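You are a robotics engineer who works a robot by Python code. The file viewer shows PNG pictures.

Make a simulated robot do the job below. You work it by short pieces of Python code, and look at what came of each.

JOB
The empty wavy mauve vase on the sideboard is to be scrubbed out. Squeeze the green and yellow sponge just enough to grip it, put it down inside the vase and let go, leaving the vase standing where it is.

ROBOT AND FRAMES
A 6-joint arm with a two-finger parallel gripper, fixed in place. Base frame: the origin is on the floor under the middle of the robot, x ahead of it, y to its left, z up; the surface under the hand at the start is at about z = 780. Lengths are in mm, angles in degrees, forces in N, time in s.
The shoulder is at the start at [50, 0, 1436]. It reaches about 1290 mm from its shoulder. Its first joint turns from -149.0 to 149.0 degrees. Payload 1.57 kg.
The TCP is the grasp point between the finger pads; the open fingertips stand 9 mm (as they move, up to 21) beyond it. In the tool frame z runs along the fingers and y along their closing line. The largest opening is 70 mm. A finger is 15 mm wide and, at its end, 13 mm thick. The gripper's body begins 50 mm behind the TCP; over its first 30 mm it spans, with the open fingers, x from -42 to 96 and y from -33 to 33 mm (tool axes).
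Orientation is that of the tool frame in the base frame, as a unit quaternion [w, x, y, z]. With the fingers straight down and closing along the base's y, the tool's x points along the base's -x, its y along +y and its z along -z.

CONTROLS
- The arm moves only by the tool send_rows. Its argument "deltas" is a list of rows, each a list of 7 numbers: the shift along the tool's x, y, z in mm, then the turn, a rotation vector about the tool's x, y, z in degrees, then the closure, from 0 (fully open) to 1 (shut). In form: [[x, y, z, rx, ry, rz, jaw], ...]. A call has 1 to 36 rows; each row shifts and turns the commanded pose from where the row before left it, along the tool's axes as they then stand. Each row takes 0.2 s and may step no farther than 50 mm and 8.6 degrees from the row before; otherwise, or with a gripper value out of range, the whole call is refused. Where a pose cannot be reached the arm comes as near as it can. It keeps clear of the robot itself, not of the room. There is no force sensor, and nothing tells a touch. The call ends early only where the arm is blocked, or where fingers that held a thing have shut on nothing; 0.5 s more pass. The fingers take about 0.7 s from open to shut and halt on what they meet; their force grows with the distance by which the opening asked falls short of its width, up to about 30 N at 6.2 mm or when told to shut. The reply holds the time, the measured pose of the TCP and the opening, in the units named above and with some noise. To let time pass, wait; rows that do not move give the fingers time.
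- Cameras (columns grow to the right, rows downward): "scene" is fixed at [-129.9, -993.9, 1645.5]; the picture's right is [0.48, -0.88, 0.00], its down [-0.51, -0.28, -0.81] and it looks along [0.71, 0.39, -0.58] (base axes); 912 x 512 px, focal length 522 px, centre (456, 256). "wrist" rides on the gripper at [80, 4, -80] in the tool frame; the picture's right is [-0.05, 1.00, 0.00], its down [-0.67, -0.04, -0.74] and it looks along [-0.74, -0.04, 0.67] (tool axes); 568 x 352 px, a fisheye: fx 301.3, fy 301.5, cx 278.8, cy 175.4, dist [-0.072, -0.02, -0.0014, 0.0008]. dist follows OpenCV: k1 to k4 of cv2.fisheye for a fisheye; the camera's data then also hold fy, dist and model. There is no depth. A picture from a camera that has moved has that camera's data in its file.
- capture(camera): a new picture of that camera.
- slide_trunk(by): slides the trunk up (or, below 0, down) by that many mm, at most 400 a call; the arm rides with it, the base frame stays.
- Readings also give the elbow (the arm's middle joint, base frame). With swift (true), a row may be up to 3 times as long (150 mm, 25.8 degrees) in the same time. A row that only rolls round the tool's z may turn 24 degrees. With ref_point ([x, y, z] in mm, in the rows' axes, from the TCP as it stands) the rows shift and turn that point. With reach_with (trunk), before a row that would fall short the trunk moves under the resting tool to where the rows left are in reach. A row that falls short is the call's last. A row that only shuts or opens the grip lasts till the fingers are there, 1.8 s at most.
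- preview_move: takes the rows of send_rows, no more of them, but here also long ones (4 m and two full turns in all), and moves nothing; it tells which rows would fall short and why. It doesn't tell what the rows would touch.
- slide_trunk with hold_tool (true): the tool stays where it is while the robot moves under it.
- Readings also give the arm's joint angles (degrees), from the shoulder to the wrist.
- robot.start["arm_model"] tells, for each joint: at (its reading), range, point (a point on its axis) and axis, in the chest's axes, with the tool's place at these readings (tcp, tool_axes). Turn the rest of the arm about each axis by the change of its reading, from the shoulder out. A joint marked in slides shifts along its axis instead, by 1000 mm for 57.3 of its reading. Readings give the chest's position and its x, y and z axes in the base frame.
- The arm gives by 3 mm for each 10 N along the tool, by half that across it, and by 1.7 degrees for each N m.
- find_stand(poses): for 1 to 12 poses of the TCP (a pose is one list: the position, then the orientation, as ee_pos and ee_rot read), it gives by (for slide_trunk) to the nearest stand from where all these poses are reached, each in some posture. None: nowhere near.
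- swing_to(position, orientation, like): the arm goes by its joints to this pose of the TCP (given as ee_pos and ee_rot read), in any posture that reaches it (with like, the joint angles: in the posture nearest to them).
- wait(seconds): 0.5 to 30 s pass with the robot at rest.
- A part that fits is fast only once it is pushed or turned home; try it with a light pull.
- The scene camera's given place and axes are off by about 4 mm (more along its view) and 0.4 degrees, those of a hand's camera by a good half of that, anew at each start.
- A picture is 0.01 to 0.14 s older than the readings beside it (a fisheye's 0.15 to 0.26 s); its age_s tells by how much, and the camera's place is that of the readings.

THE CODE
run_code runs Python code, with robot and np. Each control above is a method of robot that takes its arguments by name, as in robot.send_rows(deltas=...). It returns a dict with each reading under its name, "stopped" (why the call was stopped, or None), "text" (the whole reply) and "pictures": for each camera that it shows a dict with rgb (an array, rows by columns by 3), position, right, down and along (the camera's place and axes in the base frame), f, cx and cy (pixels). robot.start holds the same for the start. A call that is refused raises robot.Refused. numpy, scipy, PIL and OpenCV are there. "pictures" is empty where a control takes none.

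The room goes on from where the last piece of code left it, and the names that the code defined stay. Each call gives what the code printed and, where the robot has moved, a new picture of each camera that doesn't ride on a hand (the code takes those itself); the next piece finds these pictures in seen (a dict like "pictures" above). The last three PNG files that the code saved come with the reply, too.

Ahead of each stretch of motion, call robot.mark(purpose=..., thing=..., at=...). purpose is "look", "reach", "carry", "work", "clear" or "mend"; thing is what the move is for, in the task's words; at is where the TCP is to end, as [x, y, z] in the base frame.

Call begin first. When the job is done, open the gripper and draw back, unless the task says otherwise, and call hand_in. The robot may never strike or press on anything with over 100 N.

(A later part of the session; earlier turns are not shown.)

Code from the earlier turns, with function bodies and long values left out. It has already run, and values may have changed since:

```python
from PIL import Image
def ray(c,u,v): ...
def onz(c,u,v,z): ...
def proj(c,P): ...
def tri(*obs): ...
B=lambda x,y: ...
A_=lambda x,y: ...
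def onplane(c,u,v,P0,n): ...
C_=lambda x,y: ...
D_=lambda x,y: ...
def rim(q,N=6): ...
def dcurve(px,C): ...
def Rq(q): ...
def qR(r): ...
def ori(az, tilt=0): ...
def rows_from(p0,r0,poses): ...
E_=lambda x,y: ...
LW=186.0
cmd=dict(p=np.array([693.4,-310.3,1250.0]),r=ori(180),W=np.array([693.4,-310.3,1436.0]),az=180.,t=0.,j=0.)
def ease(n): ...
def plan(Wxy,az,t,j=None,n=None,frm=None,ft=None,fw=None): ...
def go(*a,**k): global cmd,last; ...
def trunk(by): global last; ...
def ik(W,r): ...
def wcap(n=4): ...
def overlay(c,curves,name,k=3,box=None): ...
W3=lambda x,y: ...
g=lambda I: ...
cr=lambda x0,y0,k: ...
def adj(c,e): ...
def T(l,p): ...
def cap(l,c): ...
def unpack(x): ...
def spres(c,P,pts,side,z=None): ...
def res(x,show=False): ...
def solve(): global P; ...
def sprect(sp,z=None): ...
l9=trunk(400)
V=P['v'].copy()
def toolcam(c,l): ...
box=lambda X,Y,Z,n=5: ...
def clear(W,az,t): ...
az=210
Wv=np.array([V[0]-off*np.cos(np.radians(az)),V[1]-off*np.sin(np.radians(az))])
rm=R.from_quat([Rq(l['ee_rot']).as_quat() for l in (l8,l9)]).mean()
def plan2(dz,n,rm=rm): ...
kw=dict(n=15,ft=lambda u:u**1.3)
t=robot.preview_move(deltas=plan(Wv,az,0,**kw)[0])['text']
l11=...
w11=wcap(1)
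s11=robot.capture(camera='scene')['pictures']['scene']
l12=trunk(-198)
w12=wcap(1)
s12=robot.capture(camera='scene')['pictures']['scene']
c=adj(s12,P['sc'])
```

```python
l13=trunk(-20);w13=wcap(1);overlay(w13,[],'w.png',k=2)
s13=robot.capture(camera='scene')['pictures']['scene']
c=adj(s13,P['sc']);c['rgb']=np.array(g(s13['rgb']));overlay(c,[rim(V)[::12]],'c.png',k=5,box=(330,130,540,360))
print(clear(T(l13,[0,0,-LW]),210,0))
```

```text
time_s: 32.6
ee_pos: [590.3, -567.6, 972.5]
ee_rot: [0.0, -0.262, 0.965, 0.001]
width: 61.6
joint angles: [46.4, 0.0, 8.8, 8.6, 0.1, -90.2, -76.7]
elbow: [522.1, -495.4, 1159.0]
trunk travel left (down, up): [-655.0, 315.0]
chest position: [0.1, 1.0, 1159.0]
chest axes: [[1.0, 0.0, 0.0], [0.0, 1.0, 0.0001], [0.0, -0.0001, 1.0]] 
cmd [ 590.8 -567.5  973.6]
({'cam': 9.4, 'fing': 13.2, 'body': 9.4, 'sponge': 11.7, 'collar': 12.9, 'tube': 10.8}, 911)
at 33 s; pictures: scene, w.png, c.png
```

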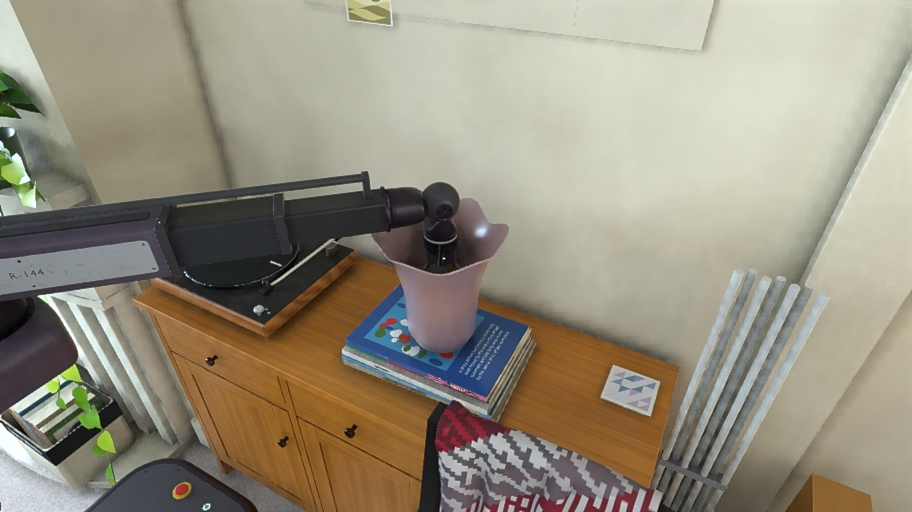

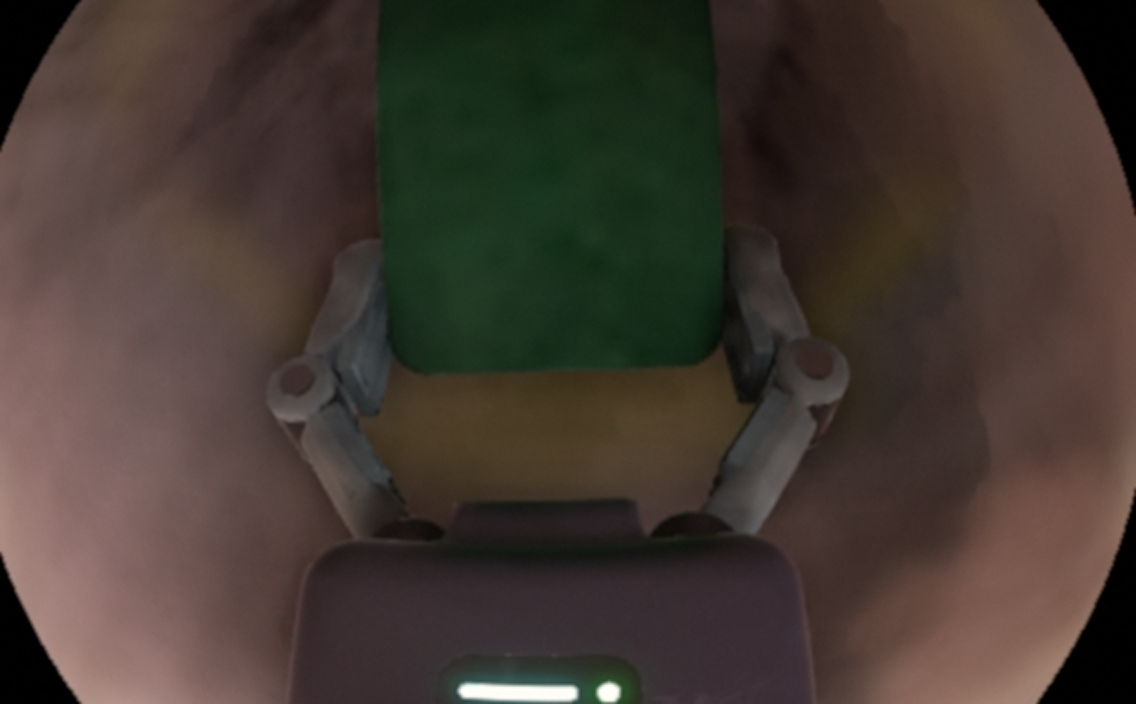

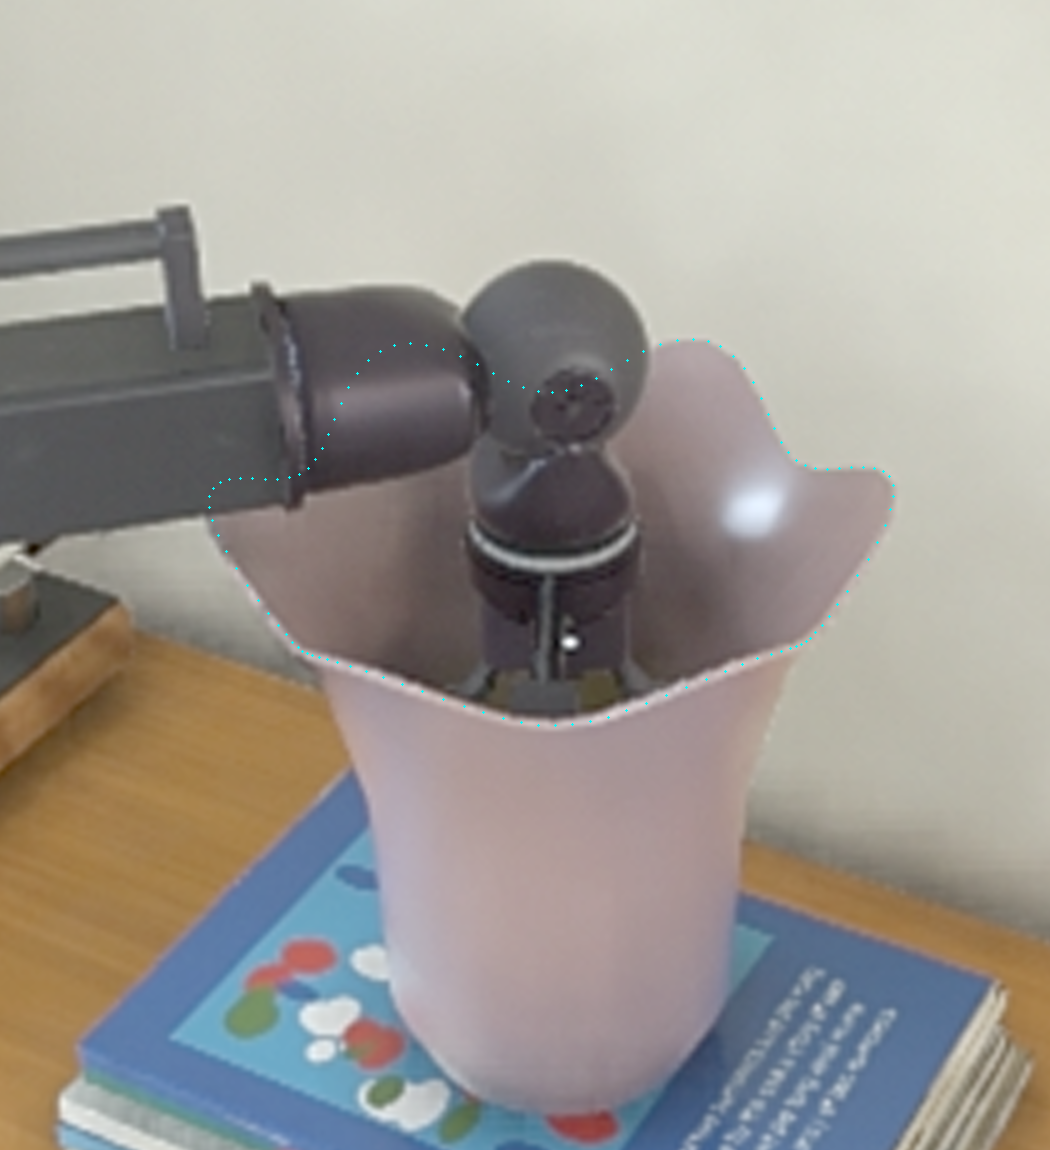

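```python
t=robot.preview_move(deltas=[[0,0,0,0,0,0,0]])['text'];print(t)
if 'every row' in t:
    robot.mark(purpose='clear',thing='green and yellow sponge',at=[590.5,-567.6,1273])
    cmd['j']=0.
    l14=robot.send_rows(deltas=[[0,0,0,0,0,0,0]]);print(l14['text'])
    w14=wcap(1);g(w14['rgb']).resize((1136,704),Image.BICUBIC).save('w.png')
```

```text
every row is in reach
time_s: 33.2
ee_pos: [590.2, -567.6, 972.7]
ee_rot: [-0.001, -0.258, 0.966, 0.002]
width: 69.5
joint angles: [46.4, 0.0, 8.8, 8.6, 0.1, -90.2, -76.2]
elbow: [523.6, -497.3, 1159.0]
joints allow a turn about the tool's z of: [240.0, -90.0]
trunk travel left (down, up): [-655.0, 315.0]
chest position: [-0.0, 1.1, 1159.2]
chest axes: [[1.0, 0.0, 0.0001], [0.0, 1.0, 0.0], [-0.0001, 0.0, 1.0]]
at 33 s; pictures: scene, w.png
```

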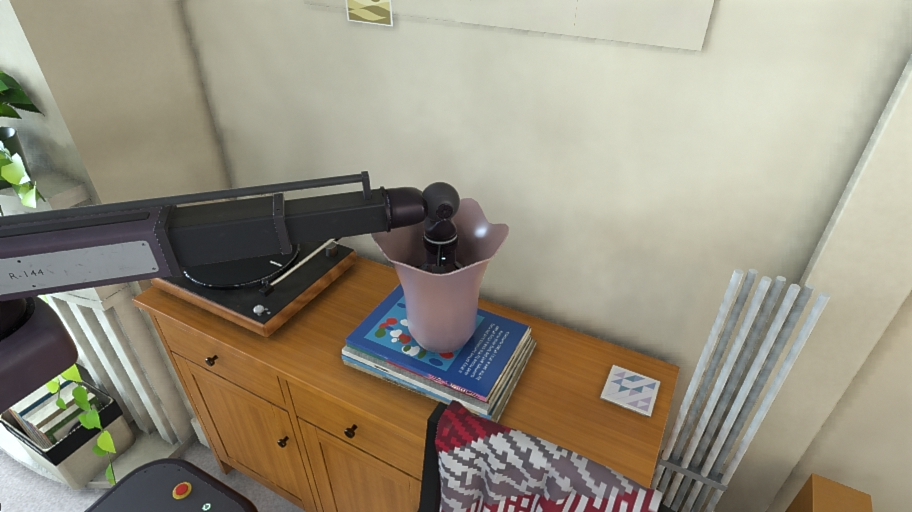

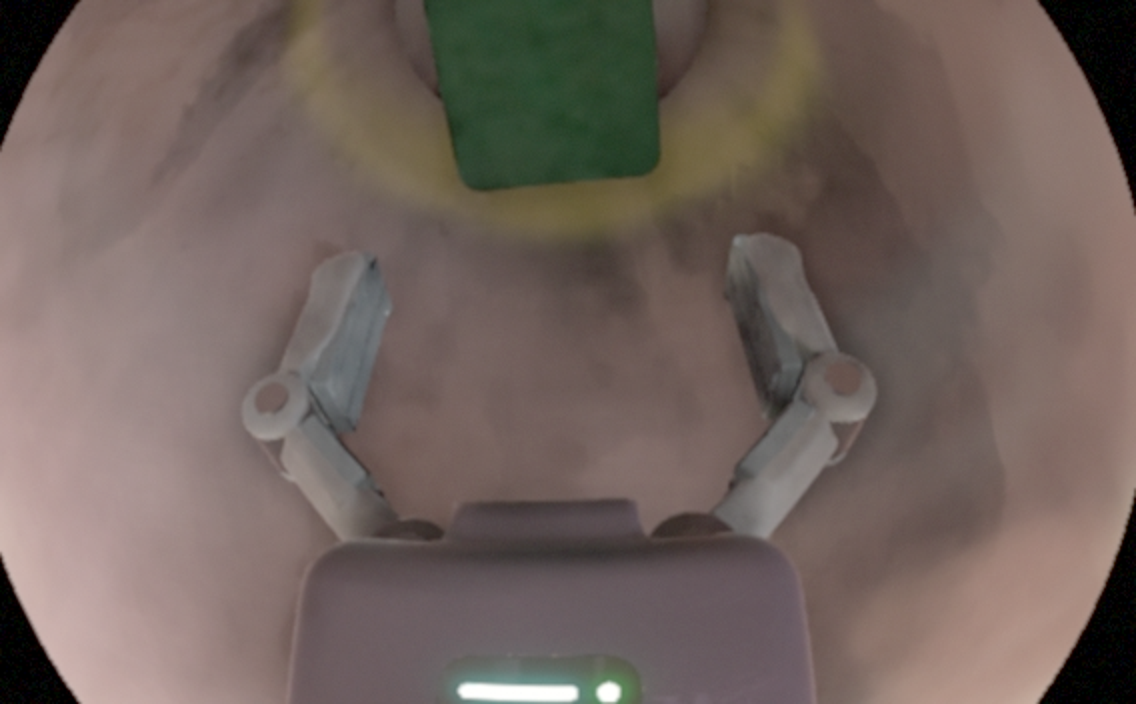

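```python
import time;time.sleep(0.6)
w15=wcap(1);g(w15['rgb']).resize((1136,704),Image.BICUBIC).save('a.png')
l15=trunk(290)
w16=wcap(1);g(w16['rgb']).resize((1136,704),Image.BICUBIC).save('w.png')
s16=robot.capture(camera='scene')['pictures']['scene']
c=adj(s16,P['sc']);c['rgb']=np.array(g(s16['rgb']));overlay(c,[rim(V)[::12]],'c.png',k=4,box=(330,100,560,420))
```

```text
time_s: 37.1
ee_pos: [589.7, -568.1, 1264.1]
ee_rot: [-0.001, -0.258, 0.966, 0.002]
width: 69.5
joint angles: [46.5, 0.0, 8.8, 8.6, 0.1, -90.2, -76.2]
elbow: [520.7, -495.2, 1449.6]
trunk travel left (down, up): [-945.0, 25.0]
chest position: [-0.4, -0.6, 1449.6]
chest axes: [[1.0, 0.0, 0.0], [0.0, 1.0, 0.0001], [0.0, -0.0001, 1.0]] 
cmd [ 590.8 -567.5 1263.6]
at 37 s; pictures: scene, a.png, w.png, c.png
```

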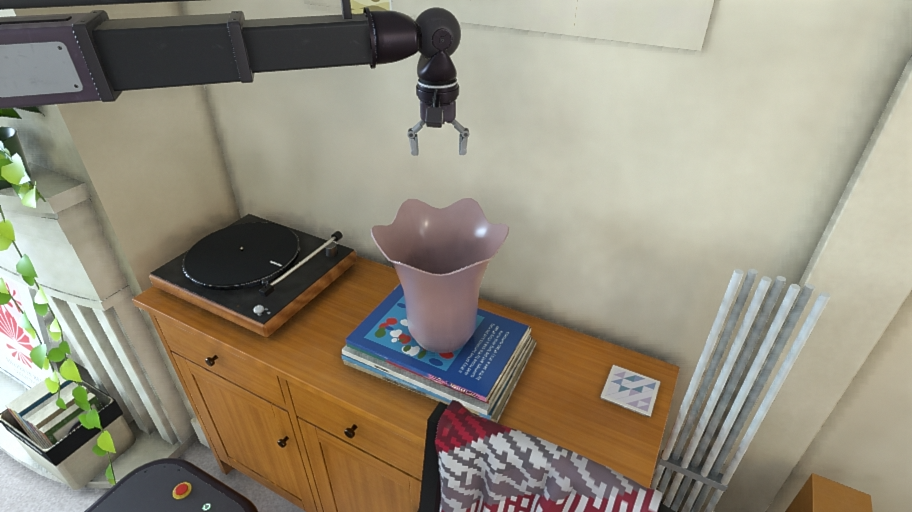

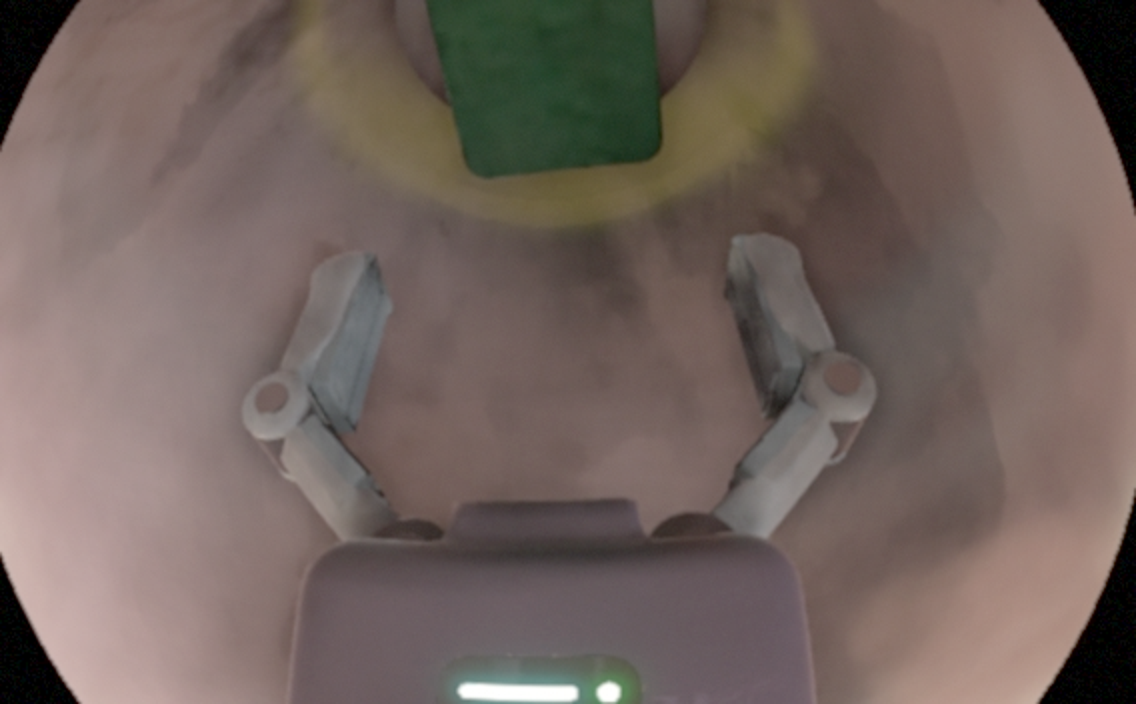

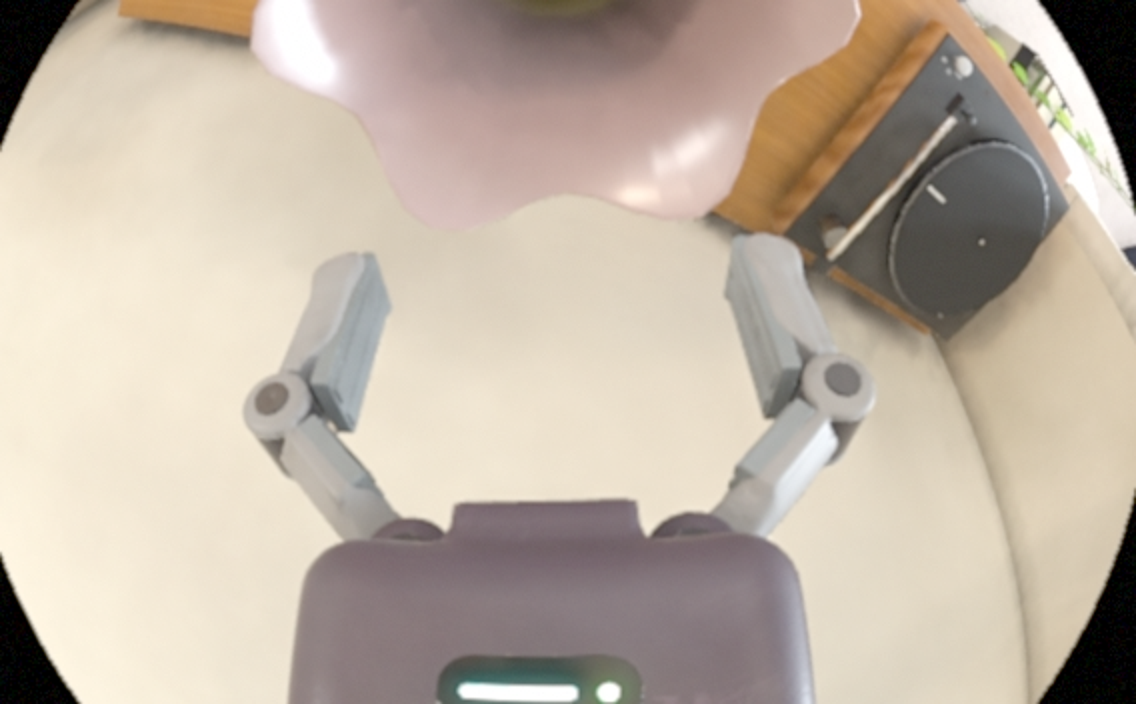

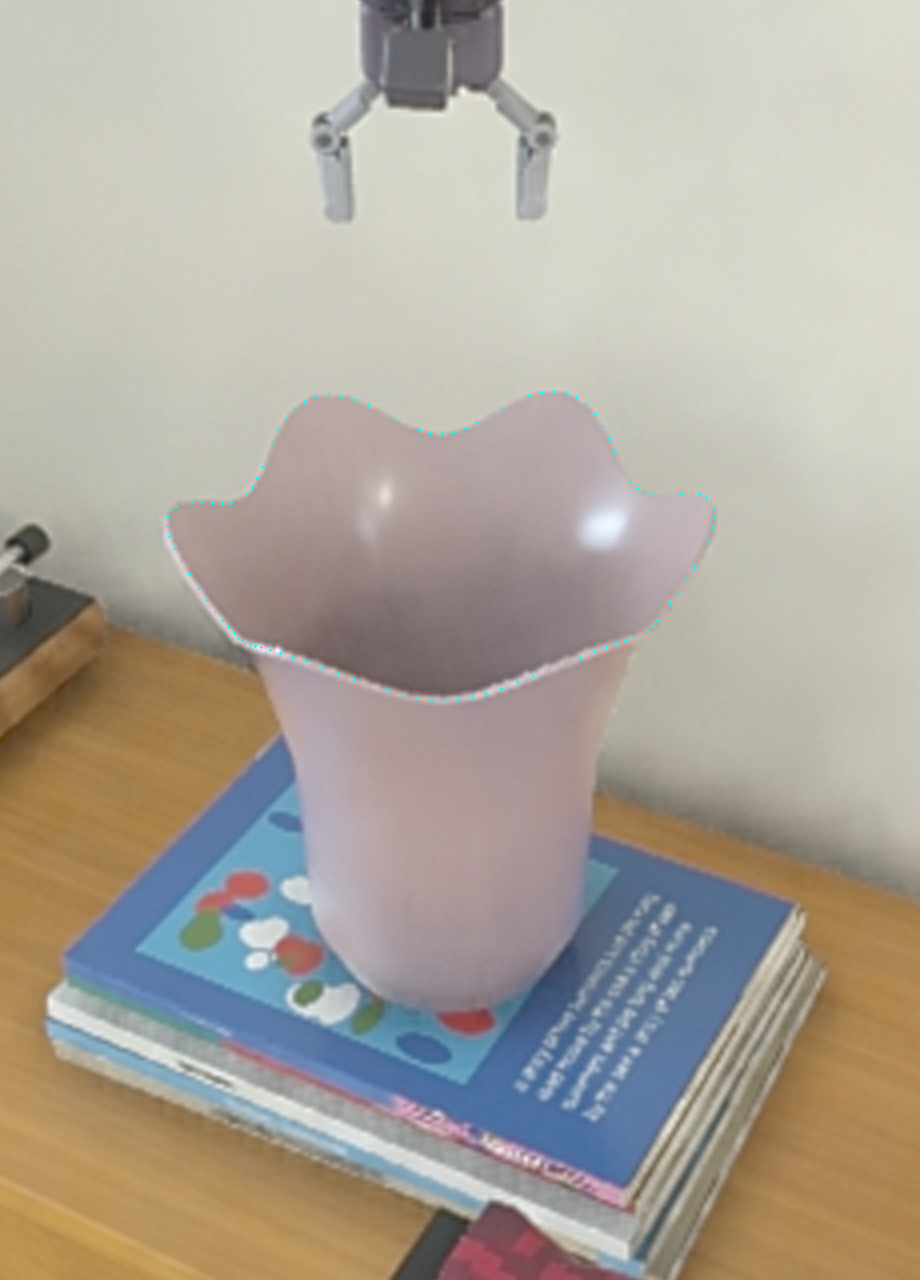

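Request:
hand_in()

```text
Handed in.
```

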